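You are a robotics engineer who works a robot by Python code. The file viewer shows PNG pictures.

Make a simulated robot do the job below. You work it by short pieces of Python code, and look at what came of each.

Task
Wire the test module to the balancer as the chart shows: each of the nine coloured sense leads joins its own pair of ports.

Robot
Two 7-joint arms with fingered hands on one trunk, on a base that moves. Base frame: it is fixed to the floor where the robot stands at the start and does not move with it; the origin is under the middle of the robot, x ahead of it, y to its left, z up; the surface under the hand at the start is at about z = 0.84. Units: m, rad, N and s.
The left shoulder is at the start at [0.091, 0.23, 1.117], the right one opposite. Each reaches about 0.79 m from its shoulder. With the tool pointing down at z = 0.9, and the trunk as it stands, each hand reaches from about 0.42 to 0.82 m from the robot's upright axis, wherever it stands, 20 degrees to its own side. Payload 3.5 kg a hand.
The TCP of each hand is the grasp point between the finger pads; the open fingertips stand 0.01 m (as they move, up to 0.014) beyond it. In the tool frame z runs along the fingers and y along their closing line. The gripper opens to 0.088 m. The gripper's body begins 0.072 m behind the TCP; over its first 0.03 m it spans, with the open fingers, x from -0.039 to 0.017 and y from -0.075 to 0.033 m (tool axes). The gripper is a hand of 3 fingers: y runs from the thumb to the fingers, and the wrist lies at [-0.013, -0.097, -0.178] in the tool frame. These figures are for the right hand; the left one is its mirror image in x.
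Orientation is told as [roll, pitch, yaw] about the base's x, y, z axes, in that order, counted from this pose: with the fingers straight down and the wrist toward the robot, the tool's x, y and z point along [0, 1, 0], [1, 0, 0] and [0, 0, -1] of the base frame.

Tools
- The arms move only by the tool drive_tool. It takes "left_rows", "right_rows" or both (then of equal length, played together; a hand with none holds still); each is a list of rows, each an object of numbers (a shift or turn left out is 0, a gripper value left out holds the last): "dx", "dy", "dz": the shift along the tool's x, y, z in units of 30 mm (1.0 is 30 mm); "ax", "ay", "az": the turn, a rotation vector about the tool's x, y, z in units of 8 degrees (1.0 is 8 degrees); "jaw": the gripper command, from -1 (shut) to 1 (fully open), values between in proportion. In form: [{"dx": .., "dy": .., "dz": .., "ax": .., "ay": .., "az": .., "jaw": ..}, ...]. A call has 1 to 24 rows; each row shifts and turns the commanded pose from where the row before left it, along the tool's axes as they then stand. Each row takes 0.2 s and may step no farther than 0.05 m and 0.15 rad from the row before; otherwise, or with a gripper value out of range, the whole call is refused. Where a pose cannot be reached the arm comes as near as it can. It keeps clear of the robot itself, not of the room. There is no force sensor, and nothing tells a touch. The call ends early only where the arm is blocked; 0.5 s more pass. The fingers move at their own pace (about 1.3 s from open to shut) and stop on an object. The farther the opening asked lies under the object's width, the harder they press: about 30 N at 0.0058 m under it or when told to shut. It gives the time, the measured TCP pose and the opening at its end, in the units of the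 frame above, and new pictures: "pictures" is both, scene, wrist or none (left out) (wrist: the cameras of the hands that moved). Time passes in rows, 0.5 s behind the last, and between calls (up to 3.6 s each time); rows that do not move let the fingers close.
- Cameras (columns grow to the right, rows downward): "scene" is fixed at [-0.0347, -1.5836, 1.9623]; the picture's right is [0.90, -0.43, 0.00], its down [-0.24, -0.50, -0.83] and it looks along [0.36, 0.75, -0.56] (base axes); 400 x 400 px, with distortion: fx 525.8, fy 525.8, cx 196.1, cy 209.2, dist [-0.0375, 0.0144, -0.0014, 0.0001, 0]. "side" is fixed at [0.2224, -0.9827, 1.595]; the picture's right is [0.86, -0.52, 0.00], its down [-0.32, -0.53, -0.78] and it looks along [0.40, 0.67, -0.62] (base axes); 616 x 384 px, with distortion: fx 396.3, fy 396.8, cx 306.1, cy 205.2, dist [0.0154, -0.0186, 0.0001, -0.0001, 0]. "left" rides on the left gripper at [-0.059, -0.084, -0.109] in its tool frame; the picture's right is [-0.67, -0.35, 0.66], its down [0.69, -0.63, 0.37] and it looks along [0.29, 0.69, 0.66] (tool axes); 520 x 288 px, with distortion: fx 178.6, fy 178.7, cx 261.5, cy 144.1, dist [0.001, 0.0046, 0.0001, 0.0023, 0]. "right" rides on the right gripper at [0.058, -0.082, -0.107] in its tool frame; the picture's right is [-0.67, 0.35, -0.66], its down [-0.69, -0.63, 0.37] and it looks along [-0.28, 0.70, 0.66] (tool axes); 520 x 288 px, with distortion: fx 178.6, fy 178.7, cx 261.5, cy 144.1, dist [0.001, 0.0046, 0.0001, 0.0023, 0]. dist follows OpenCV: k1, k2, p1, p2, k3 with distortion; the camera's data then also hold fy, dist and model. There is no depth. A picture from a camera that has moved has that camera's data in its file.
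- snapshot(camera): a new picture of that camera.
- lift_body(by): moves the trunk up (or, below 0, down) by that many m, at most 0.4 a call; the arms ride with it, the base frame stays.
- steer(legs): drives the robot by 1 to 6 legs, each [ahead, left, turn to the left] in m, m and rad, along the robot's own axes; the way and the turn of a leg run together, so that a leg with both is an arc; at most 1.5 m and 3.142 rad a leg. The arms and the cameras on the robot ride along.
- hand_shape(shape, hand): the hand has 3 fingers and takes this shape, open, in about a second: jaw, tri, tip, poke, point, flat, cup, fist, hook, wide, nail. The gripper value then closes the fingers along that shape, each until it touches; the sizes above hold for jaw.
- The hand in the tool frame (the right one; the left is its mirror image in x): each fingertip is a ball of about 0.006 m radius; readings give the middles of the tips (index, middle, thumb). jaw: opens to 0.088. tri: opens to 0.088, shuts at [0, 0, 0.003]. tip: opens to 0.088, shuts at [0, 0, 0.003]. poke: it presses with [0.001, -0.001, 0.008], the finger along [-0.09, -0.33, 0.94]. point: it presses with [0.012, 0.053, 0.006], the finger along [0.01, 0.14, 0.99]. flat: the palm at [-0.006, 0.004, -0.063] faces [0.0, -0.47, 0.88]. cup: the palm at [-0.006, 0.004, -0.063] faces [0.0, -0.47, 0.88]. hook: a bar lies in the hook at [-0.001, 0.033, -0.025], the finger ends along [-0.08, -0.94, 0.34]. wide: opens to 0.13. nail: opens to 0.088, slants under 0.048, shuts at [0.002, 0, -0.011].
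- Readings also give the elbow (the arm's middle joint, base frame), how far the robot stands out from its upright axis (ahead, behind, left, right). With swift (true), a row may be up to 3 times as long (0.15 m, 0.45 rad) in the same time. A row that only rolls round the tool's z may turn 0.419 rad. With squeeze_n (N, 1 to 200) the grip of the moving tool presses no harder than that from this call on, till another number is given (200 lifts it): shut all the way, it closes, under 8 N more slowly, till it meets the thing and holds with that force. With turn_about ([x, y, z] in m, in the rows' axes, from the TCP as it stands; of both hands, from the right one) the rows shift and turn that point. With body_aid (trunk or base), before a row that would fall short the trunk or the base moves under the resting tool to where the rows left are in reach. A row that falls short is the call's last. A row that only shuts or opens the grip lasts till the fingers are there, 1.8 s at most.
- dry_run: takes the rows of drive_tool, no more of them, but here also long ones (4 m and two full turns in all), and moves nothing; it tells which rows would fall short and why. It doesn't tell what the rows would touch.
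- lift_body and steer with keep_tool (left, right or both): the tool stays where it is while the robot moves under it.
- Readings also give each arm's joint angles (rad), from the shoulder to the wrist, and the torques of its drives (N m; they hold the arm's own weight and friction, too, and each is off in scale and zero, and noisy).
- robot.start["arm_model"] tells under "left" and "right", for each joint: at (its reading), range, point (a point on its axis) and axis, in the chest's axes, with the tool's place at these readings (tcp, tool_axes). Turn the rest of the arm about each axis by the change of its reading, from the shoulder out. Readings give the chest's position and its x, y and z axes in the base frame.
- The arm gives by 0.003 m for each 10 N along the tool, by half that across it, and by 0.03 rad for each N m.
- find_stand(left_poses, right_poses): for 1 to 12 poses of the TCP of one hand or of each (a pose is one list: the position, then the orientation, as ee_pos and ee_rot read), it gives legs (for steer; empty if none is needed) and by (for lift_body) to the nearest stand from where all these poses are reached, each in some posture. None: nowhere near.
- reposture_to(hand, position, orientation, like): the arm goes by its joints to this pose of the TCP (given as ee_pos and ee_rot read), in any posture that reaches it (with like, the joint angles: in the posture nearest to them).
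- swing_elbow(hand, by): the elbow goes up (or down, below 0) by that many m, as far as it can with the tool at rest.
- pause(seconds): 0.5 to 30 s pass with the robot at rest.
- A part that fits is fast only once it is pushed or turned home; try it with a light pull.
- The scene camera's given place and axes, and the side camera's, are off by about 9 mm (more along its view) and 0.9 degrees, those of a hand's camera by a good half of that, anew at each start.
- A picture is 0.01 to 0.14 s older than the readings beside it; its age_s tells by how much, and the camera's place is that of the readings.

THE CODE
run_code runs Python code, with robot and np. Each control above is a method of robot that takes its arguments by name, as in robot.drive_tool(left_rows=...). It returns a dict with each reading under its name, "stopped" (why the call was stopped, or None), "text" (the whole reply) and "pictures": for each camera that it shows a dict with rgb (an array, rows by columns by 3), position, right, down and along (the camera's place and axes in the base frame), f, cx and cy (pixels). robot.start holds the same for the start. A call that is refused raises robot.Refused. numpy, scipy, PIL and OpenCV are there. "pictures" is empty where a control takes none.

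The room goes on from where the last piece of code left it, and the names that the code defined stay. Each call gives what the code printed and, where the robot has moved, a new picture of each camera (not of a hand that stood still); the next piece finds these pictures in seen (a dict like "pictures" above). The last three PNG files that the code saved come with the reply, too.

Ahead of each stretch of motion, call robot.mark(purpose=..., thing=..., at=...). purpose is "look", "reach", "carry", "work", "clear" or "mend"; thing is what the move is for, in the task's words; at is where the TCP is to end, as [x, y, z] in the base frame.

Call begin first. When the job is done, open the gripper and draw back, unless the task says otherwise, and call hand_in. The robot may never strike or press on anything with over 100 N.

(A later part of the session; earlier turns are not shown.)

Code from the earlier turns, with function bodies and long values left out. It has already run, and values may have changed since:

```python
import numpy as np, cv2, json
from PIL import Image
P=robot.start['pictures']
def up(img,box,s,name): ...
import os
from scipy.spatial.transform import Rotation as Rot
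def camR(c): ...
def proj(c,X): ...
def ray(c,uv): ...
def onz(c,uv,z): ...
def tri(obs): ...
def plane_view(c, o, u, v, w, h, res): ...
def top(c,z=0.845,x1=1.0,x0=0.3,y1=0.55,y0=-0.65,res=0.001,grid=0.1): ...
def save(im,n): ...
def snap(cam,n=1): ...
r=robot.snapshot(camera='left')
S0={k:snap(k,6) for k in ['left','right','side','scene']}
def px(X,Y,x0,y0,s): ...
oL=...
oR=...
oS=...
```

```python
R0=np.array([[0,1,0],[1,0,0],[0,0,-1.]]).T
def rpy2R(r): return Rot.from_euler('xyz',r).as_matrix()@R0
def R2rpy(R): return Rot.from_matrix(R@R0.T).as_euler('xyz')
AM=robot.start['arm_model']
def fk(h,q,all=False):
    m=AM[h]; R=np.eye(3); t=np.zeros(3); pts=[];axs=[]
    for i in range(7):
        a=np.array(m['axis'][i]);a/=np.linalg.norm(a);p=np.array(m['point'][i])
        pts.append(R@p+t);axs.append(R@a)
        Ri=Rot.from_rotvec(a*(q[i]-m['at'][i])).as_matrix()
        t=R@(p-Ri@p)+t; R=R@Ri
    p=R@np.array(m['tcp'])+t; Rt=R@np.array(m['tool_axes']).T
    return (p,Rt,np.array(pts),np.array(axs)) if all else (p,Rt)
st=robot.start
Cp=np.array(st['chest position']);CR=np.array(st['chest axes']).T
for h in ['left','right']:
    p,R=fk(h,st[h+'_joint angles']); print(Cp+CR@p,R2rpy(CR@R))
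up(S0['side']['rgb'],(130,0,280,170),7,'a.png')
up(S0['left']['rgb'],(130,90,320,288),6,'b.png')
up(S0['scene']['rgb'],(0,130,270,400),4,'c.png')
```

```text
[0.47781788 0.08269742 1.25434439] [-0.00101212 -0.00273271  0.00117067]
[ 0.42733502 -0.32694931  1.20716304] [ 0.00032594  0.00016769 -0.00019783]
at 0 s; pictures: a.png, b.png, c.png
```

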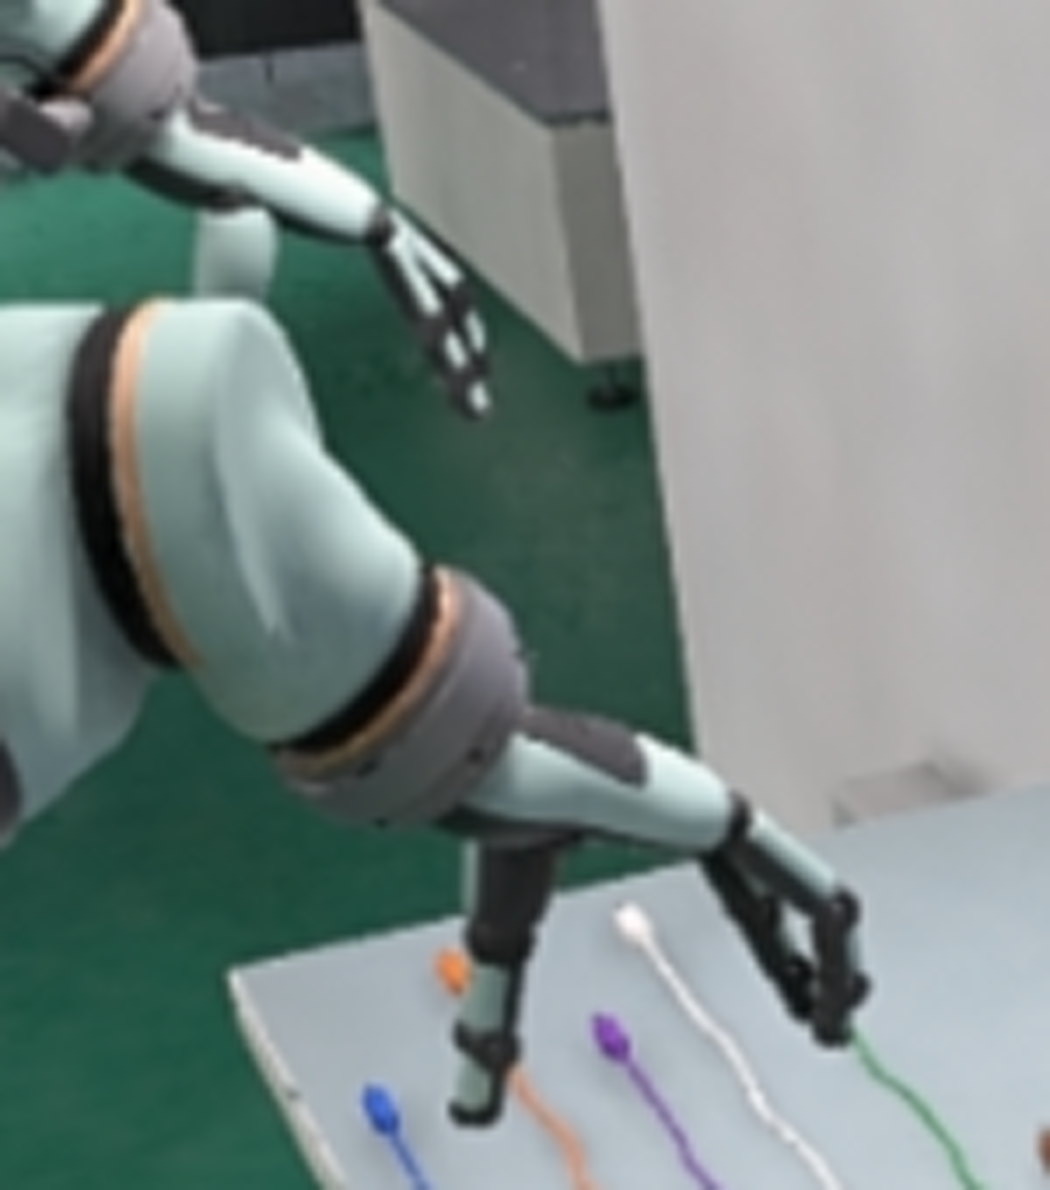

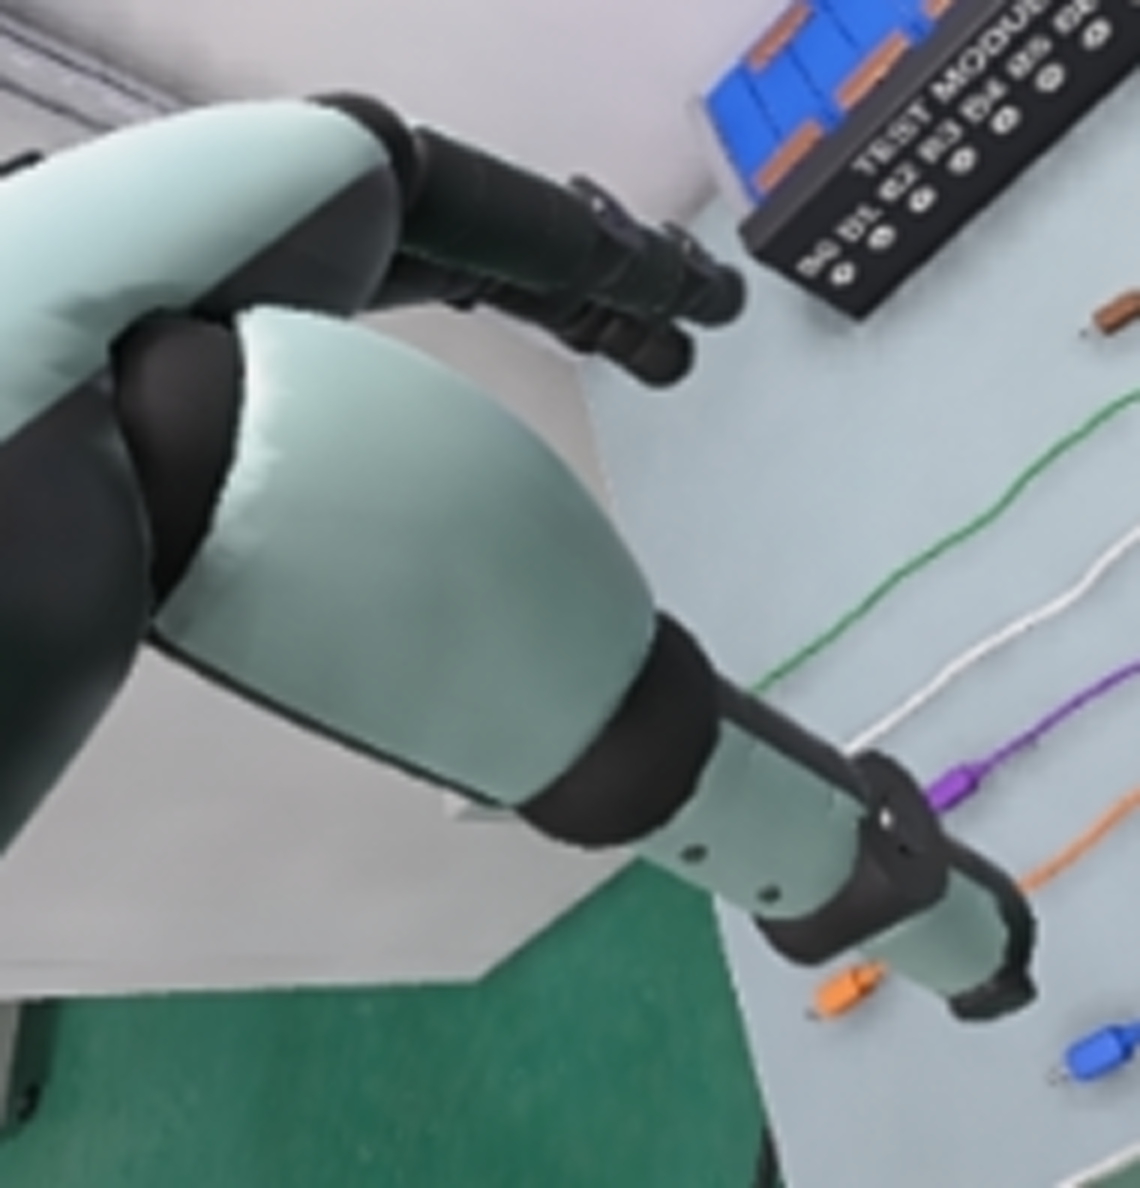

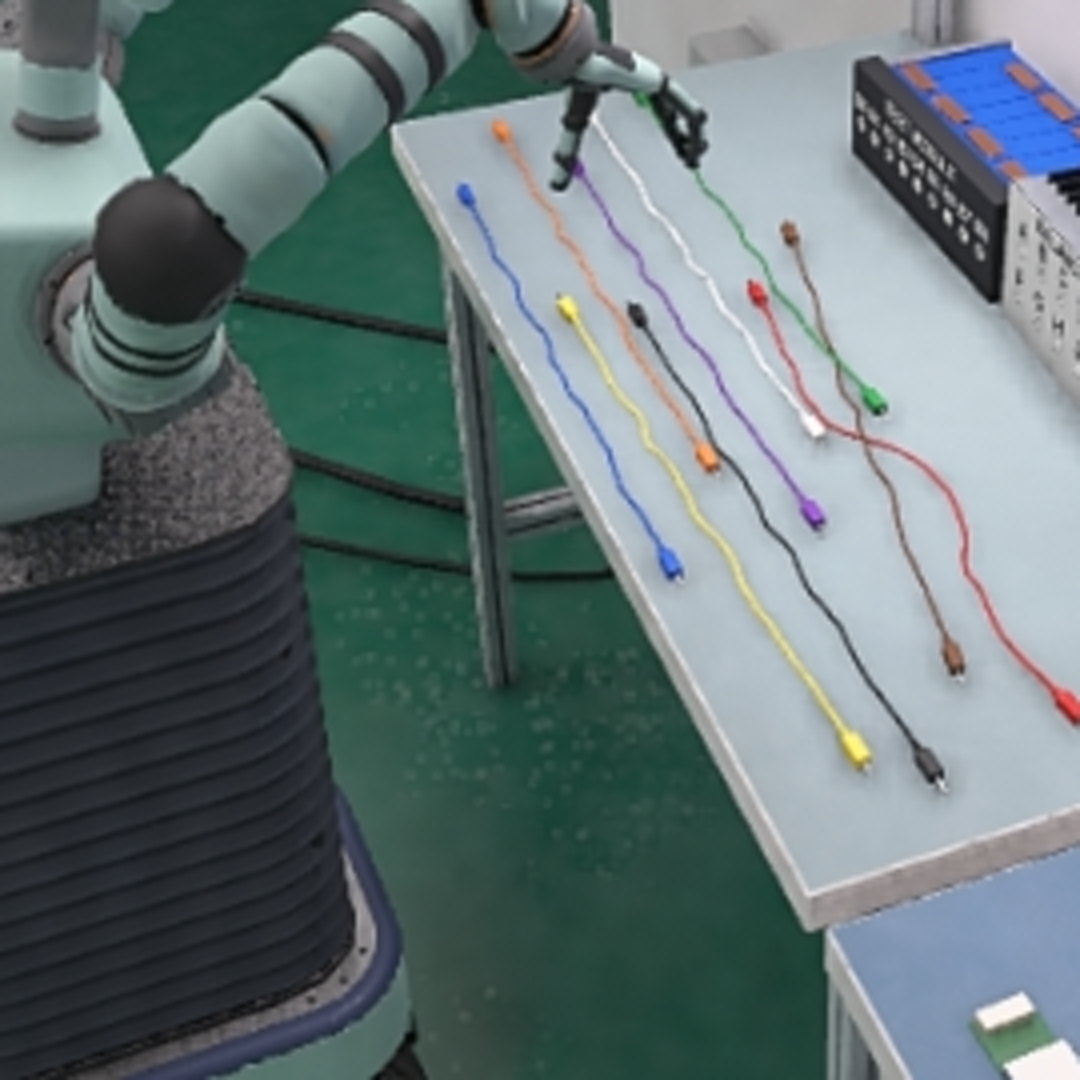

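```python
def graspR(h,adeg,tau,roll=0,pitch=0):
    # pin azimuth adeg, hand leans back from the pin by tau; roll about pin (positive: wrist further out), pitch: pin up
    a=np.array([np.cos(np.radians(adeg)),np.sin(np.radians(adeg)),0]);Z=np.array([0,0,1.]);t=np.radians(tau+pitch)
    z=-np.cos(t)*Z+np.sin(t)*a; x=np.cos(t)*a+np.sin(t)*Z
    if h=='right': x=-x
    R=np.array([x,np.cross(z,x),z]).T
    if roll: R=Rot.from_rotvec(a*np.radians(roll)*(-1 if h=='left' else 1)).as_matrix()@R
    return R
def ik(h,p,R,q0,Cp,CR,it=60,marg=0.05):
    pc=CR.T@(p-Cp);Rc=CR.T@R; q=np.array(q0,float); rg=np.array(AM[h]['range']);lo=rg[:,0]+marg;hi=rg[:,1]-marg
    for i in range(it):
        pp,RR,pts,axs=fk(h,q,True)
        e=np.r_[pc-pp,0.25*Rot.from_matrix(Rc@RR.T).as_rotvec()]
        if np.linalg.norm(e)<2e-4:break
        J=np.r_[np.cross(axs,pp-pts).T,0.25*axs.T]
        free=np.ones(7,bool)
        for k in range(3):
            Jf=J*free; dq=Jf.T@np.linalg.solve(Jf@Jf.T+1e-4*np.eye(6),e)
            bad=((q<=lo+1e-6)&(dq<0))|((q>=hi-1e-6)&(dq>0))
            if not bad.any():break
            free&=~bad
        s=np.abs(dq).max()
        if s>0.3:dq*=0.3/s
        q=np.clip(q+dq,lo,hi)
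    return q,np.linalg.norm(e)
PL0=dict(brown=((0.755,0.06,73),(0.598,-0.565,-99)),green=((0.735,0.39,87),(0.70,-0.24,-90)),red=((0.68,-0.03,80),(0.65,-0.65,-88)),white=((0.66,0.39,87),(0.63,-0.25,-92)),purple=((0.605,0.29,87),(0.577,-0.36,-92)),black=((0.557,-0.012,87),(0.525,-0.66,-92)),orange=((0.56,0.40,87),(0.528,-0.25,-92)),yellow=((0.50,0.025,87),(0.486,-0.615,-92)),blue=((0.478,0.283,87),(0.445,-0.365,-92)))
for h in ['left','right']:
    p,R,pts,axs=fk(h,st[h+'_joint angles'],True); print(h,np.round(pts@CR.T+Cp,3))
import time
t0=time.time()
for bx,by in [(0,-0.1),(0.08,-0.1),(0.14,-0.1)]:
    print('base',bx,by)
    C=Cp+[bx,by,0]
    for h,i in [('left',0),('right',1)]:
        out=[]
        for c,v in PL0.items():
            x,y,a=v[i]; q,e=ik(h,np.array([x,y,0.85]),graspR(h,a,18),st[h+'_joint angles'],C,CR); out.append('%s %.0f'%(c,e*1000))
        for n,p,a in ([('B0',(0.875,0.175,0.885),-3),('B8',(0.86,-0.11,0.885),-3)] if h=='left' else [('F',(0.86,-0.185,0.885),-6),('E',(0.84,-0.35,0.935),-6)]):
            q,e=ik(h,np.array(p),graspR(h,a,18),st[h+'_joint angles'],C,CR); out.append('%s %.0f'%(n,e*1000))
        print(' ',h,out)
print(time.time()-t0)
```

```text
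left [[0.071 0.174 1.087]
 [0.091 0.231 1.117]
 [0.15  0.272 1.171]
 [0.296 0.341 1.309]
 [0.336 0.271 1.361]
 [0.38  0.095 1.432]
 [0.414 0.095 1.388]]
right [[ 0.071 -0.172  1.087]
 [ 0.081 -0.239  1.088]
 [ 0.074 -0.306  1.147]
 [ 0.082 -0.456  1.298]
 [ 0.165 -0.431  1.341]
 [ 0.331 -0.34   1.385]
 [ 0.364 -0.34   1.341]]
base 0 -0.1
  left ['brown 0', 'green 0', 'red 0', 'white 0', 'purple 0', 'black 0', 'orange 0', 'yellow 0', 'blue 0', 'B0 162', 'B8 163']
  right ['brown 12', 'green 188', 'red 52', 'white 143', 'purple 55', 'black 0', 'orange 97', 'yellow 0', 'blue 0', 'F 296', 'E 216']
base 0.08 -0.1
  left ['brown 0', 'green 0', 'red 0', 'white 0', 'purple 0', 'black 0', 'orange 0', 'yellow 0', 'blue 0', 'B0 80', 'B8 77']
  right ['brown 0', 'green 142', 'red 0', 'white 106', 'purple 19', 'black 0', 'orange 75', 'yellow 0', 'blue 19', 'F 234', 'E 147']
base 0.14 -0.1
  left ['brown 0', 'green 0', 'red 0', 'white 0', 'purple 0', 'black 0', 'orange 0', 'yellow 11', 'blue 21', 'B0 32', 'B8 19']
  right ['brown 0', 'green 114', 'red 0', 'white 85', 'purple 2', 'black 0', 'orange 68', 'yellow 0', 'blue 68', 'F 189', 'E 98']
3.33060884475708
at 0 s; pictures: none, as the robot has not moved
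```

```python
# faster FK
def rodr(a,t):
    K=np.array([[0,-a[2],a[1]],[a[2],0,-a[0]],[-a[1],a[0],0]]);return np.eye(3)+np.sin(t)*K+(1-np.cos(t))*K@K
MM={}
for h in AM:
    m=AM[h];ax=np.array(m['axis']);ax/=np.linalg.norm(ax,axis=1)[:,None]
    K=np.array([[[0,-a[2],a[1]],[a[2],0,-a[0]],[-a[1],a[0],0]] for a in ax])
    MM[h]=dict(ax=ax,p=np.array(m['point']),at=np.array(m['at']),K=K,K2=K@K,tcp=np.array(m['tcp']),T=Rot.from_matrix(np.array(m['tool_axes']).T).as_matrix())
def fk(h,q,all=False):
    m=MM[h];d=np.asarray(q)-m['at'];Rs=np.eye(3)+np.sin(d)[:,None,None]*m['K']+(1-np.cos(d))[:,None,None]*m['K2']
    R=np.eye(3);t=np.zeros(3);pts=np.zeros((7,3));axs=np.zeros((7,3))
    for i in range(7):
        p=m['p'][i];pts[i]=R@p+t;axs[i]=R@m['ax'][i];R=R@Rs[i];t=pts[i]-R@p
    return (R@m['tcp']+t,R@m['T'],pts,axs) if all else (R@m['tcp']+t,R@m['T'])
rng=np.random.default_rng(0)
def multi(h,p,R,C,CR,n=30):
    rg=np.array(AM[h]['range']);S=[];best=9
    for i in range(n):
        q,e=ik(h,p,R,rng.uniform(rg[:,0],rg[:,1]),C,CR,it=50);best=min(best,e)
        if e<1e-3:S.append(q)
    return S,best
np.set_printoptions(suppress=True,precision=4,linewidth=160)
C=Cp+[0.12,-0.1,0]
for h,n,p,a in [('left','B0',(0.875,0.175,0.885),-3),('right','F',(0.86,-0.185,0.885),-6),('right','greenR',(0.70,-0.24,0.85),-90),('left','redL',(0.68,-0.03,0.85),80)]:
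    S,b=multi(h,np.array(p),graspR(h,a,18),C,CR);print(h,n,b)
    for q in S[:10]: print('   ',np.round(q,2),np.round(fk(h,q,True)[2][3]@CR.T+C,2))
def pose(p,R): return [float(v) for v in list(p)+list(R2rpy(R))]
r=robot.find_stand(left_poses=[pose((0.875,0.175,0.885),graspR('left',-3,15)),pose((0.86,-0.11,0.885),graspR('left',-3,15))],right_poses=[pose((0.86,-0.185,0.885),graspR('right',-6,18)),pose((0.84,-0.35,0.935),graspR('right',-6,18))]);print(r)
```

```text
left B0 0.04119145068280966
right F 0.00728602887013655
right greenR 1.2387735688150176e-06
    [ 0.84 -0.35  0.17  1.72 -0.07 -1.91  0.42] [ 0.36 -0.21  0.87]
    [ 0.82 -0.07 -0.09  1.72  1.97  2.14  2.45] [ 0.39 -0.28  0.85]
    [ 0.82 -0.25  0.07  1.72  0.07 -2.01  0.56] [ 0.37 -0.24  0.86]
    [ 1.97  0.78 -1.97  1.75  1.39 -1.36  1.91] [ 0.5  -0.41  1.18]
    [ 0.82 -0.09 -0.07  1.72  0.28 -2.13  0.77] [ 0.38 -0.28  0.85]
    [ 0.82 -0.13 -0.03  1.72  0.23 -2.1   0.71] [ 0.38 -0.27  0.85]
    [ 0.87  0.17 -0.3   1.73  2.15  2.27  2.63] [ 0.41 -0.34  0.87]
    [ 2.33  0.49 -2.52  1.74 -2.13  0.82 -1.56] [ 0.48 -0.31  1.26]
    [ 2.33  0.49 -2.52  1.74 -2.13  0.82 -1.56] [ 0.48 -0.31  1.26]
    [ 1.67  0.84 -1.56  1.76 -2.8   1.67 -2.3 ] [ 0.49 -0.45  1.11]
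left redL 1.2973268859729123e-06
    [ 0.85 -0.01 -0.33  1.74  2.09  2.21  2.53] [0.39 0.09 0.86]
    [ 0.94  0.2  -0.51  1.74  0.8  -2.27  1.24] [0.42 0.14 0.88]
    [ 1.01  0.32 -0.64  1.75  0.95 -2.26  1.39] [0.44 0.17 0.9 ]
    [ 0.8  -0.18 -0.19  1.73  1.97  2.11  2.42] [0.37 0.05 0.85]
    [ 1.9   0.68 -1.81  1.77  1.36 -1.45  1.87] [0.51 0.19 1.16]
    [ 1.07  0.4  -0.74  1.75  1.03 -2.23  1.47] [0.46 0.19 0.92]
    [ 1.02  0.33 -0.66  1.75  0.96 -2.26  1.4 ] [0.45 0.17 0.91]
    [ 1.72  0.7  -1.59  1.77 -2.79  1.64 -2.3 ] [0.51 0.21 1.11]
    [ 0.79 -0.23 -0.15  1.73  0.21 -2.08  0.65] [0.36 0.04 0.85]
    [ 1.03  0.34 -0.67  1.75  0.97 -2.25  1.41] [0.45 0.17 0.91]
{'stopped': None, 'text': 'legs: [[0.3, -0.075, 0.0]]\nby: 0.0', 'legs': [[0.3, -0.075, 0.0]], 'by': 0.0, 'pictures': {}}
at 0 s; pictures: scene, side
```

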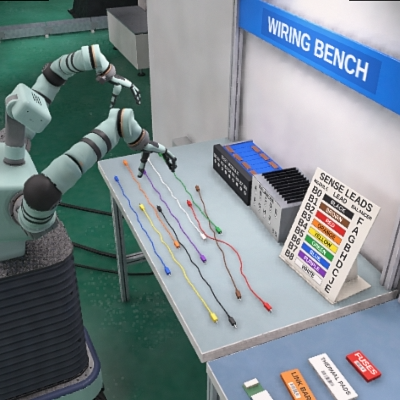

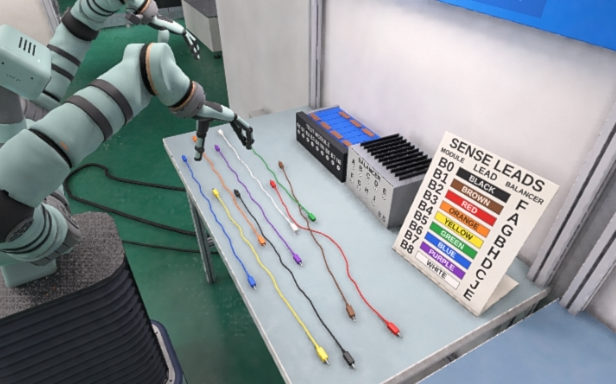

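```python
def gridup(img,box,s,name,step=20):
    x0,y0,x1,y1=box
    im=cv2.resize(img[y0:y1,x0:x1],None,fx=s,fy=s,interpolation=cv2.INTER_CUBIC)
    Image.fromarray(im).save(name); return im
def draw(c,box,s,name,polys=(),pts=(),gamma=1.0):
    x0,y0,x1,y1=box
    im=cv2.resize(c['rgb'][y0:y1,x0:x1],None,fx=s,fy=s,interpolation=cv2.INTER_CUBIC)
    if gamma!=1: im=(255*(im/255.)**gamma).astype(np.uint8)
    im=np.ascontiguousarray(im)
    T=lambda X:(proj(c,X)-[x0,y0]+.5)*s-.5
    for pl,col in polys: cv2.polylines(im,[np.round(T(np.array(pl))*16).astype(np.int32)],False,col,1,cv2.LINE_AA,4)
    for p,col in pts:
        u=np.round(T(np.array(p))).astype(int);cv2.drawMarker(im,(int(u[0]),int(u[1])),col,cv2.MARKER_CROSS,9,1)
    if name: save(im,name)
    return im
def sq(a,b,z): return [[-a,-b,z],[a,-b,z],[a,b,z],[-a,b,z],[-a,-b,z]]
pl=[(sq(0.23,0.23,0.0),(255,0,0)),(sq(0.23,0.23,0.3),(255,255,0)),(sq(0.15,0.15,0.9),(0,255,255))]
draw(S0['scene'],(0,130,220,400),4,'a.png',pl,gamma=0.7)
draw(S0['side'],(0,130,300,384),4,'b.png',pl,gamma=0.7)
draw(S0['right'],(0,130,300,288),4,'c.png',gamma=0.7)
```

```text
at 0 s; pictures: a.png, b.png, c.png
```

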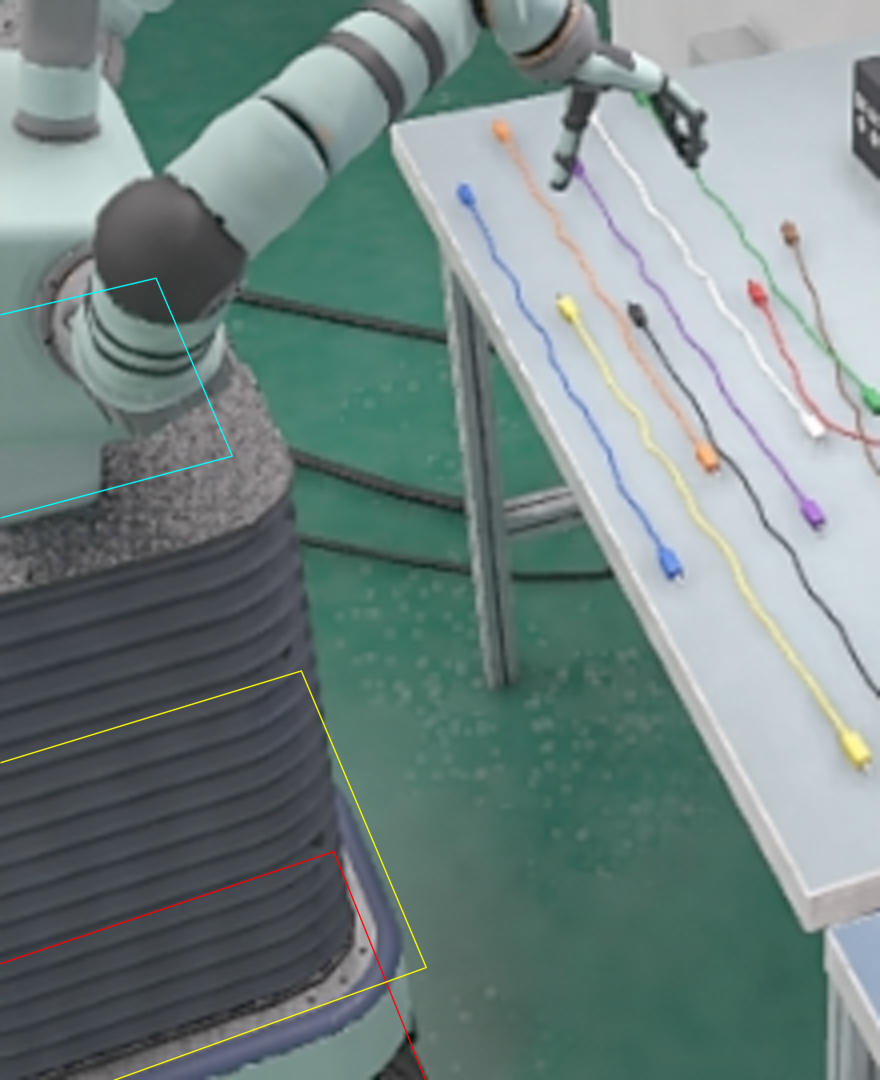

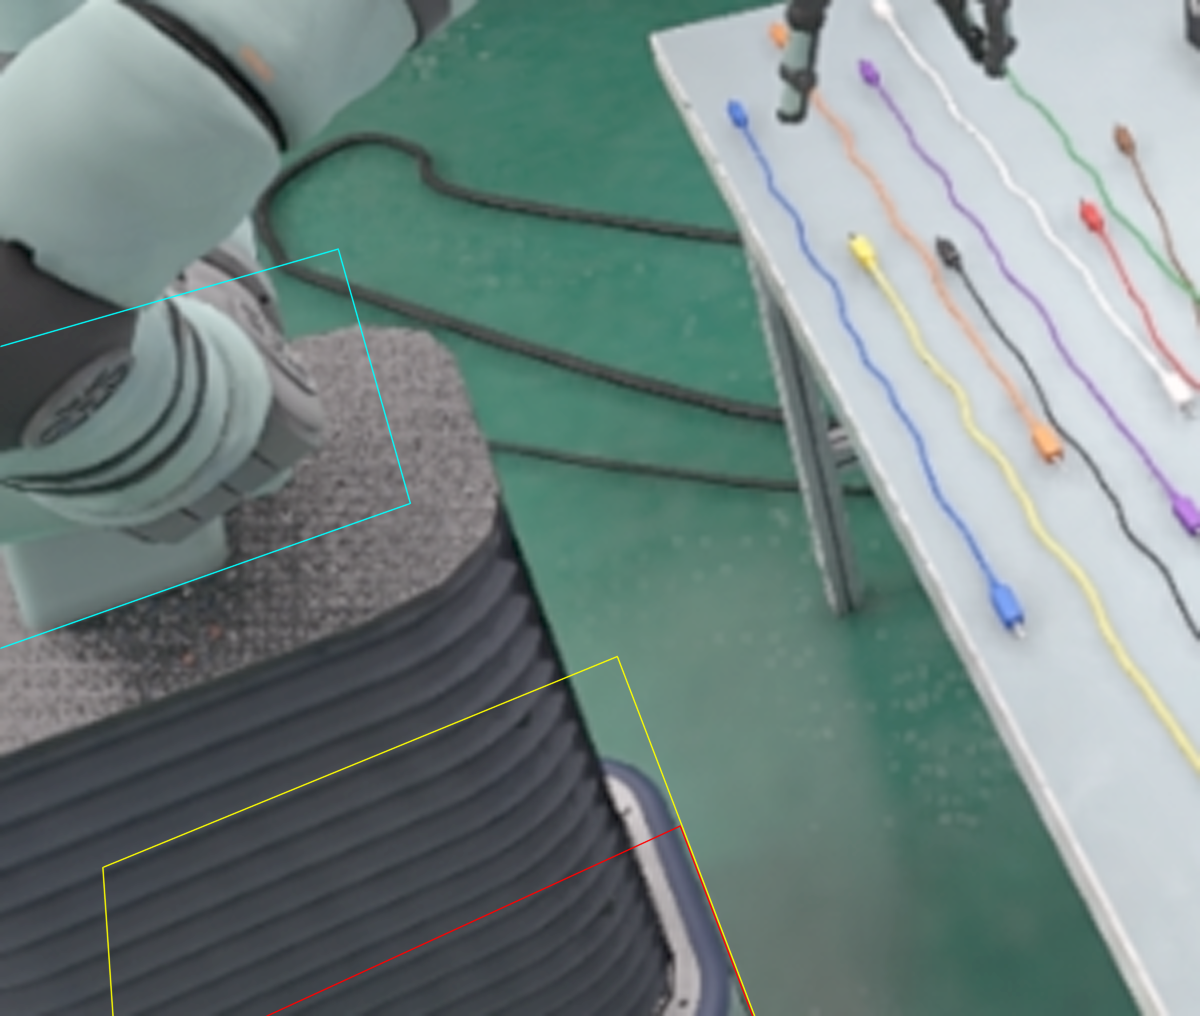

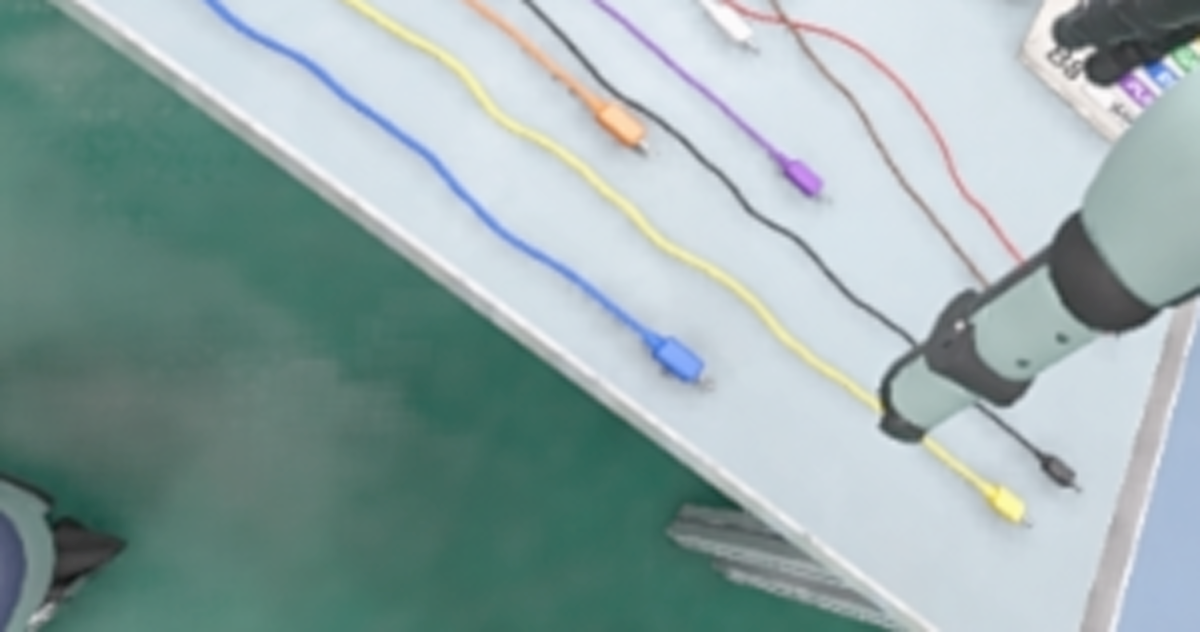

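```python
for z in [0.7,0.75,0.8,0.85]:
    print(z,onz(P['side'],px(490,460,0,130,4),z),onz(P['scene'],px(280,430,0,130,4),z),'| side edge',onz(P['side'],px(200,680,0,130,4),z),onz(P['scene'],px(100,565,0,130,4),z))
for k,uv in [('left',px(700,960,230,0,4)),('left',px(1100,765,230,0,4)),('right',px(300,175,0,130,4)),('right',px(800,535,0,130,4))]:
    print(k,onz(P[k],uv,0.84))
qL=np.array(st['left_joint angles']);qR=np.array(st['right_joint angles'])
seeds=[np.array([1.9,0.68,-1.81,1.77,1.36,-1.45,1.87]),np.array([1.7,0.7,-1.6,1.77,-2.79,1.64,-2.3]),qL,qR,np.array([1.5,0.5,-1.5,0.8,2.5,-1.5,0.5]),np.array([1.5,0.5,-1.5,0.8,0,-1.5,0.5])]
for bx in [0.16,0.19,0.21]:
  for dz in [0,-0.05]:
    C=Cp+[bx,-0.09,dz]
    for tau in [18,30]:
        print('bx',bx,'dz',dz,'tau',tau)
        for h,n,p,a in [('left','B0',(0.875,0.175,0.885),-3),('left','B8',(0.86,-0.11,0.885),-3),('right','F',(0.86,-0.185,0.885),-6),('right','E',(0.84,-0.35,0.935),-6)]:
            res=[ik(h,np.array(p),graspR(h,a,tau),s,C,CR) for s in seeds]
            print('   ',n,[int(e*1000) for q,e in res],np.round(min(res,key=lambda r:round(r[1],3))[0],2))
```

```text
0.7 [0.1923 0.1068 0.7   ] [0.2382 0.1405 0.7   ] | side edge [-0.0251 -0.0155  0.7   ] [0.036  0.0096 0.7   ]
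0.75 [0.194 0.046 0.75 ] [0.2274 0.0722 0.75  ] | side edge [-0.0113 -0.0695  0.75  ] [ 0.0332 -0.0536  0.75  ]
0.8 [ 0.1957 -0.0149  0.8   ] [0.2166 0.0039 0.8   ] | side edge [ 0.0026 -0.1236  0.8   ] [ 0.0304 -0.1167  0.8   ]
0.85 [ 0.1974 -0.0758  0.85  ] [ 0.2058 -0.0644  0.85  ] | side edge [ 0.0164 -0.1776  0.85  ] [ 0.0276 -0.1798  0.85  ]
left [0.4284 0.065  0.84  ]
left [ 0.4191 -0.1174  0.84  ]
right [ 0.4241 -0.1688  0.84  ]
right [ 0.4118 -0.4851  0.84  ]
bx 0.16 dz 0 tau 18
    B0 [11, 13, 10, 133, 10, 11] [ 1.54  0.71 -1.12  0.38  2.62 -1.58 -1.39]
    B8 [0, 0, 0, 238, 0, 0] [ 1.74  0.17 -1.23  0.2   2.45 -1.27 -1.19]
    F [0, 0, 0, 168, 0, 0] [ 1.65  0.68 -1.4   0.87  2.38 -1.01 -0.97]
    E [0, 0, 0, 80, 0, 0] [ 1.64  1.04 -1.42  0.98  2.65 -1.21 -1.15]
bx 0.16 dz 0 tau 30
    B0 [0, 0, 0, 116, 0, 0] [ 1.89  0.79 -2.49  0.76  0.16  1.08  0.47]
    B8 [0, 0, 0, 226, 0, 0] [ 1.7   0.48 -1.45  0.86  2.24 -0.77 -1.08]
    F [0, 0, 0, 155, 0, 0] [ 1.69  0.8  -1.58  1.15  2.19 -0.62 -0.99]
    E [0, 0, 0, 59, 0, 0] [ 1.63  1.17 -1.48  1.24  2.51 -0.86 -1.29]
bx 0.16 dz -0.05 tau 18
    B0 [7, 6, 7, 119, 8, 8] [ 1.73  0.6  -2.33  0.09 -2.42 -1.74 -1.45]
    B8 [0, 0, 0, 221, 0, 0] [ 1.79  0.27 -1.24  0.35  2.44 -1.3  -1.05]
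    F [0, 0, 0, 152, 0, 0] [ 1.72  0.71 -1.38  0.89  2.4  -1.1  -0.89]
    E [0, 0, 0, 69, 0, 0] [ 1.73  1.06 -1.41  0.95  2.68 -1.32 -1.07]
bx 0.16 dz -0.05 tau 30
    B0 [0, 0, 0, 98, 0, 0] [ 1.58  0.96 -1.31  0.8   2.68 -1.23 -1.5 ]
    B8 [0, 0, 0, 210, 0, 0] [ 1.77  0.52 -1.43  0.9   2.25 -0.85 -1.  ]
    F [0, 0, 0, 137, 0, 0] [ 1.77  0.84 -1.56  1.18  2.23 -0.71 -0.92]
    E [0, 0, 0, 46, 0, 0] [ 1.74  1.2  -1.5   1.23  2.55 -0.95 -1.22]
bx 0.19 dz 0 tau 18
    B0 [0, 0, 0, 110, 0, 0] [ 1.55  0.9  -1.35  0.73  2.74 -1.38 -1.38]
    B8 [0, 0, 0, 219, 0, 0] [ 1.69  0.46 -1.38  0.82  2.33 -1.02 -0.94]
    F [0, 0, 0, 146, 0, 0] [ 1.67  0.8  -1.49  1.13  2.33 -0.87 -0.88]
    E [0, 0, 0, 57, 0, 0] [ 1.66  1.17 -1.48  1.2   2.62 -1.1  -1.12]
bx 0.19 dz 0 tau 30
    B0 [0, 0, 0, 93, 0, 0] [ 1.98  0.91 -2.48  1.04  0.18  0.92  0.45]
    B8 [0, 0, 0, 207, 0, 0] [ 1.74  0.59 -1.57  1.11  2.14 -0.63 -0.93]
    F [0, 0, 0, 134, 0, 0] [ 2.18  0.64 -2.51  1.34  0.7   0.35  0.62]
    E [0, 0, 0, 35, 0, 0] [ 1.68  1.28 -1.58  1.43  2.49 -0.75 -1.27]
bx 0.19 dz -0.05 tau 18
    B0 [0, 0, 0, 95, 0, 0] [ 1.63  0.94 -1.37  0.75  2.77 -1.46 -1.29]
    B8 [0, 0, 0, 202, 0, 0] [ 1.76  0.49 -1.35  0.84  2.35 -1.11 -0.86]
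    F [0, 0, 0, 131, 0, 0] [ 1.74  0.83 -1.46  1.15  2.35 -0.97 -0.8 ]
    E [0, 0, 0, 46, 0, 0] [ 1.74  1.19 -1.47  1.19  2.65 -1.21 -1.03]
bx 0.19 dz -0.05 tau 30
    B0 [0, 0, 0, 75, 0, 0] [ 2.08  0.96 -2.47  1.06  0.07  0.96  0.56]
    B8 [0, 0, 0, 191, 0, 0] [ 1.82  0.63 -1.54  1.14  2.18 -0.72 -0.87]
    F [0, 0, 0, 116, 0, 0] [ 1.84  0.92 -1.68  1.37  2.16 -0.59 -0.83]
    E [0, 0, 0, 21, 0, 0] [ 1.78  1.3  -1.58  1.42  2.52 -0.86 -1.19]
bx 0.21 dz 0 tau 18
    B0 [0, 0, 0, 96, 0, 0] [ 1.54  1.01 -1.39  0.94  2.72 -1.27 -1.35]
    B8 [0, 0, 0, 207, 0, 0] [ 1.71  0.54 -1.44  1.01  2.29 -0.93 -0.86]
    F [0, 0, 0, 133, 0, 0] [ 1.7   0.86 -1.55  1.27  2.29 -0.79 -0.83]
    E [0, 0, 0, 41, 0, 0] [ 1.68  1.24 -1.53  1.33  2.61 -1.03 -1.11]
bx 0.21 dz 0 tau 30
    B0 [0, 0, 0, 78, 0, 0] [ 2.03  0.97 -2.49  1.18  0.21  0.83  0.44]
    B8 [0, 0, 0, 195, 0, 0] [ 2.22  0.38 -2.52  1.24  0.79  0.42  0.62]
    F [0, 0, 0, 120, 0, 0] [ 2.21  0.67 -2.52  1.46  0.88  0.3   0.46]
    E [0, 0, 0, 20, 0, 0] [ 2.25  1.15 -2.5   1.52  0.09  0.53  0.79]
bx 0.21 dz -0.05 tau 18
    B0 [0, 0, 0, 80, 0, 0] [ 1.63  1.05 -1.4   0.95  2.75 -1.35 -1.27]
    B8 [0, 0, 0, 190, 0, 0] [ 1.77  0.57 -1.4   1.02  2.32 -1.02 -0.78]
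    F [0, 0, 0, 117, 0, 0] [ 1.76  0.9  -1.51  1.28  2.32 -0.9  -0.75]
    E [0, 0, 0, 31, 0, 0] [ 1.76  1.26 -1.51  1.32  2.64 -1.15 -1.02]
bx 0.21 dz -0.05 tau 30
    B0 [0, 0, 0, 60, 0, 0] [ 2.13  1.03 -2.47  1.2   0.06  0.87  0.57]
    B8 [0, 0, 0, 177, 0, 0] [ 1.86  0.68 -1.62  1.27  2.14 -0.63 -0.79]
    F [0, 0, 0, 102, 0, 0] [ 1.9   0.97 -1.77  1.49  2.11 -0.51 -0.76]
    E [0, 8, 0, 5, 0, 0] [ 1.82  1.37 -1.63  1.53  2.5  -0.8  -1.17]
at 0 s; pictures: none, as the robot has not moved
```

```python
def fs(h,p,R,b):
    r=robot.find_stand(**{h+'_poses':[pose(np.array(p)-[b[0],b[1],b[2]],R)]}); return (r.get('legs'),r.get('by'))
for b in [(0.19,-0.09,0)]:
    for h,n,p,a in [('left','B0',(0.875,0.175,0.885),-3),('left','B4',(0.87,0.03,0.885),-3),('left','B8',(0.86,-0.11,0.885),-3),('right','F',(0.86,-0.185,0.885),-6),('right','E',(0.84,-0.35,0.935),-6)]:
        print(n,[fs(h,p,graspR(h,a,t),b) for t in (15,20,30)])
    for h,i in [('left',0),('right',1)]:
        for c,v in PL0.items():
            x,y,a=v[i]; q,e=ik(h,np.array([x,y,0.85]),graspR(h,a,18),seeds[0],Cp+b,CR)
            print(h,c,fs(h,(x,y,0.85),graspR(h,a,18),b),int(e*1000),np.round(q,2),np.round(fk(h,q,True)[2][3]@CR.T+Cp+b,2))
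```

```text
B0 [([[0.075, 0.0, 0.0]], -0.1), ([[0.075, 0.0, 0.0]], -0.1), ([[0.075, 0.0, 0.0]], 0.0)]
B4 [([[0.075, 0.0, 0.0]], -0.1), ([[0.075, 0.0, 0.0]], 0.0), ([], -0.1)]
B8 [([[0.075, 0.0, 0.0]], -0.1), ([[0.075, -0.075, 0.0]], 0.0), ([[0.075, 0.0, 0.0]], 0.0)]
F [([[0.075, 0.0, 0.0]], 0.0), ([[0.075, 0.0, 0.0]], 0.0), ([], -0.1)]
E [([[0.075, 0.0, 0.0]], 0.0), ([[0.075, 0.0, 0.0]], 0.0), ([], -0.1)]
left brown ([], 0.0) 0 [ 1.84  0.95 -1.83  1.91  1.17 -1.26  1.63] [0.55 0.28 1.16]
left green ([], 0.0) 0 [ 1.75  1.63 -2.    1.77  1.1  -0.7   1.02] [0.4  0.42 1.17]
left red ([], 0.0) 0 [ 1.96  0.66 -1.84  2.01  1.41 -1.61  2.16] [0.58 0.19 1.17]
left white ([], 0.0) 0 [ 1.76  1.85 -2.05  2.05  0.94 -0.76  1.13] [0.33 0.43 1.18]
left purple ([], 0.0) 0 [ 1.86  1.81 -2.15  2.42  0.83 -1.15  1.6 ] [0.35 0.43 1.18]
left black ([], 0.0) 0 [ 2.08  0.54 -1.92  2.37  1.64 -1.88  2.8 ] [0.57 0.15 1.2 ]
left orange ([], 0.0) 0 [ 1.95  2.24 -2.29  2.29  0.85 -0.78  0.97] [0.22 0.43 1.16]
left yellow ([], 0.1) 25 [ 2.77  0.02 -2.31  2.46  1.44 -0.92  2.95] [ 0.44 -0.04  1.31]
left blue ([], 0.1) 74 [ 2.2   2.44 -2.52  2.46  1.03 -0.95  0.8 ] [0.18 0.42 1.11]
right brown ([], 0.0) 0 [ 1.78  1.99 -2.1   2.26  0.88 -1.02  1.45] [ 0.29 -0.62  1.18]
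right green ([], 0.0) 0 [ 1.92  0.89 -1.9   2.06  1.38 -1.59  2.15] [ 0.56 -0.44  1.18]
right red ([], 0.0) 0 [ 1.72  1.93 -2.07  1.84  1.1  -0.52  0.75] [ 0.31 -0.62  1.18]
right white ([], 0.0) 0 [ 1.97  0.91 -1.96  2.31  1.42 -1.75  2.44] [ 0.55 -0.44  1.19]
right purple ([], 0.0) 27 [ 2.26  1.1  -2.52  2.46  1.07 -1.35  2.37] [ 0.5  -0.48  1.25]
right black ([], 0.0) 0 [ 1.81  2.36 -2.2   2.13  1.   -0.58  0.66] [ 0.18 -0.6   1.17]
right orange ([], 0.1) 28 [ 2.68  0.13 -2.5   2.46  1.29 -0.91  2.95] [ 0.47 -0.18  1.31]
right yellow ([], 0.0) 0 [ 1.79  2.51 -2.22  2.35  0.86 -0.68  0.78] [ 0.14 -0.58  1.16]
right blue ([], 0.2) 126 [ 2.23  0.41 -2.52  2.46  1.43 -1.41  2.91] [ 0.56 -0.29  1.22]
at 0 s; pictures: scene, side
```

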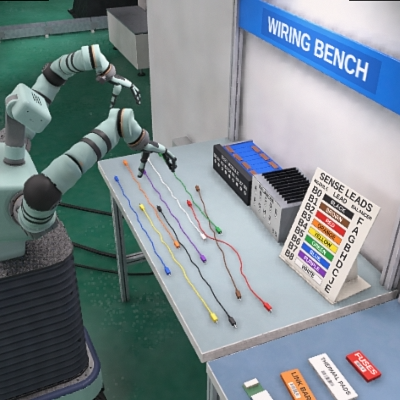

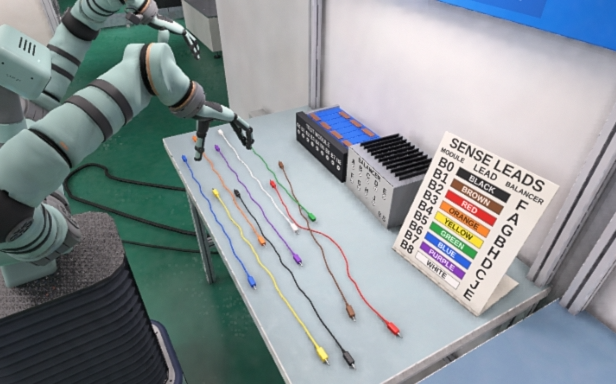

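```python
def row(p0,R0_,p1,R1,jaw=None):
    d=R0_.T@(np.array(p1)-p0)/0.03; a=np.degrees(Rot.from_matrix(R0_.T@R1).as_rotvec())/8
    r=dict(dx=float(d[0]),dy=float(d[1]),dz=float(d[2]),ax=float(a[0]),ay=float(a[1]),az=float(a[2]))
    if jaw is not None:r['jaw']=float(jaw)
    return r
def cur(h,s): return np.array(s[h+'_ee_pos']),rpy2R(s[h+'_ee_rot'])
b=np.array([0.19,-0.09,0])
p0,Ra=cur('left',st)
for n,p,a,t in [('B0',(0.875,0.175,0.885),-3,15),('B0',(0.875,0.175,0.885),-3,20),('B8',(0.86,-0.11,0.885),-3,15),('B8',(0.86,-0.11,0.885),-3,20),('B4',(0.87,0.03,0.885),-3,15)]:
    p1=np.array([0.68,-0.03,0.9])-b;R1=graspR('left',80,t)
    p2=np.array(p)-b;R2=graspR('left',a,t)
    r=robot.dry_run(left_rows=[row(p0,Ra,p1,R1),row(p1,R1,p2,R2)]);print(n,t,r['text'])
print(r)
p0,Ra=cur('right',st)
for n,p,a,t in [('F',(0.86,-0.185,0.885),-6,20),('E',(0.84,-0.35,0.935),-6,20)]:
    p1=np.array([0.65,-0.65,0.86])-b;R1=graspR('right',-88,t)
    p2=np.array(p)-b;R2=graspR('right',a,t)
    r=robot.dry_run(right_rows=[row(p0,Ra,p1,R1),row(p1,R1,p2,R2)]);print(n,t,r['text'])
```

```text
B0 15 every row is in reach
left fingertips at the last pose, as now bent (base frame): [[0.677, 0.216, 0.883], [0.691, 0.215, 0.886], [0.687, 0.315, 0.885]]
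B0 20 every row is in reach
left fingertips at the last pose, as now bent (base frame): [[0.678, 0.216, 0.883], [0.691, 0.215, 0.887], [0.687, 0.315, 0.886]]
B8 15 every row is in reach
left fingertips at the last pose, as now bent (base frame): [[0.662, -0.069, 0.883], [0.676, -0.07, 0.886], [0.672, 0.03, 0.885]]
B8 20 every row is in reach
left fingertips at the last pose, as now bent (base frame): [[0.663, -0.069, 0.883], [0.676, -0.07, 0.887], [0.672, 0.03, 0.886]]
B4 15 every row is in reach
left fingertips at the last pose, as now bent (base frame): [[0.672, 0.071, 0.883], [0.686, 0.07, 0.886], [0.682, 0.17, 0.886]]
{'stopped': None, 'text': 'every row is in reach\nleft fingertips at the last pose, as now bent (base frame): [[0.672, 0.071, 0.883], [0.686, 0.07, 0.886], [0.682, 0.17, 0.886]]', 'every row is in reach': '', 'left fingertips at the last pose, as now bent (base frame)': [[0.672, 0.071, 0.883], [0.686, 0.07, 0.886], [0.682, 0.17, 0.886]], 'pictures': {}}
F 20 every row is in reach
right fingertips at the last pose, as now bent (base frame): [[0.67, -0.045, 0.883], [0.684, -0.046, 0.887], [0.664, -0.144, 0.886]]
E 20 every row is in reach
right fingertips at the last pose, as now bent (base frame): [[0.65, -0.21, 0.933], [0.664, -0.211, 0.937], [0.644, -0.309, 0.936]]
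at 0 s; pictures: scene, side
```

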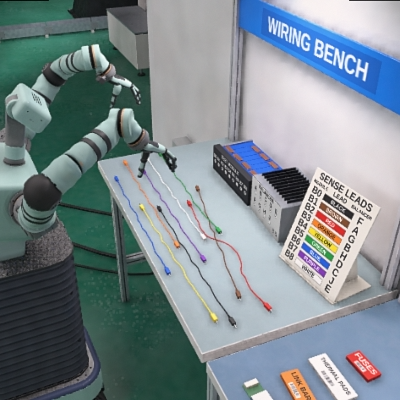

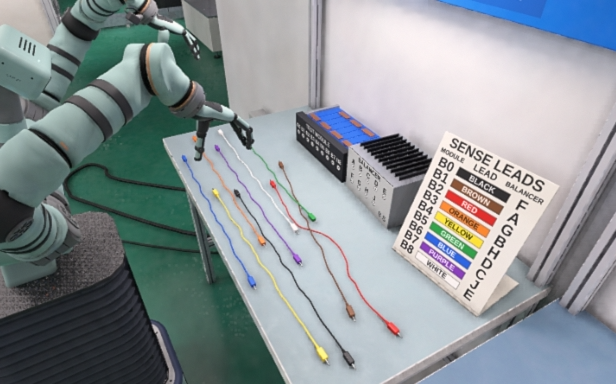

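```python
LOG=[]   # (tag, state, pictures)
def keep(tag,s,cams=('left','right','side'),n=4):
    pics={k:snap(k,n) for k in cams}
    LOG.append(dict(tag=tag,s={k:v for k,v in s.items() if k!='pictures'},pics=pics)); return pics
LOG.append(dict(tag='start',s={k:v for k,v in st.items() if k not in('pictures','arm_model')},pics=S0))
robot.mark(purpose='reach',thing='red sense lead',at=[0.68,-0.03,0.85])
s=robot.steer(legs=[[0.192,-0.086,-0.04]]); print(s['text'])
S1=keep('stand',s,('left','right','side','scene'))
for k,n in zip(['left','right'],'ab'): save(top(S1[k],y0=-0.75),n+'.png')
```

```text
time: 2.1
left_ee_pos: [0.68, -0.0314, 1.2504]
left_ee_rot: [0.001, 0.005, -0.041]
left_finger_gap: 0.0876
left_shape: jaw
left_fingertips: [[-0.0057, 0.0494, 0.0018], [0.0091, 0.0498, 0.0019], [-0.0003, -0.0509, 0.0014]]
left_joint angles: [2.391, 1.0, -1.225, 1.607, 2.403, -2.143, 1.895]
left_joint torques: [10.52, 2.54, 5.89, -2.86, -0.34, -0.17, 0.31]
left_elbow: [0.5028, 0.2372, 1.3114]
right_ee_pos: [0.6108, -0.4386, 1.205]
right_ee_rot: [0.003, 0.004, -0.041]
right_finger_gap: 0.0876
right_shape: jaw
right_fingertips: [[0.0047, 0.0488, 0.0025], [-0.0097, 0.0501, 0.0038], [0.0003, -0.0495, 0.0012]]
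right_joint angles: [0.504, 2.323, 0.222, 1.84, 2.559, -1.463, 0.944]
right_joint torques: [6.31, 4.54, 5.53, -2.9, 0.04, 0.15, 0.02]
right_elbow: [0.2545, -0.5487, 1.298]
trunk travel left (down, up): [-0.175, 0.28]
robot x, y, heading: [0.1951, -0.0872, -0.041]
stands out: [0.548, 0.261, 0.403, 0.536]
chest position: [0.2301, -0.0936, 1.0952]
chest axes: [[0.977, -0.0394, -0.2097], [0.0407, 0.9992, 0.0016], [0.2094, -0.0101, 0.9778]]
at 2 s; pictures: scene, right, left, side, a.png, b.png
```

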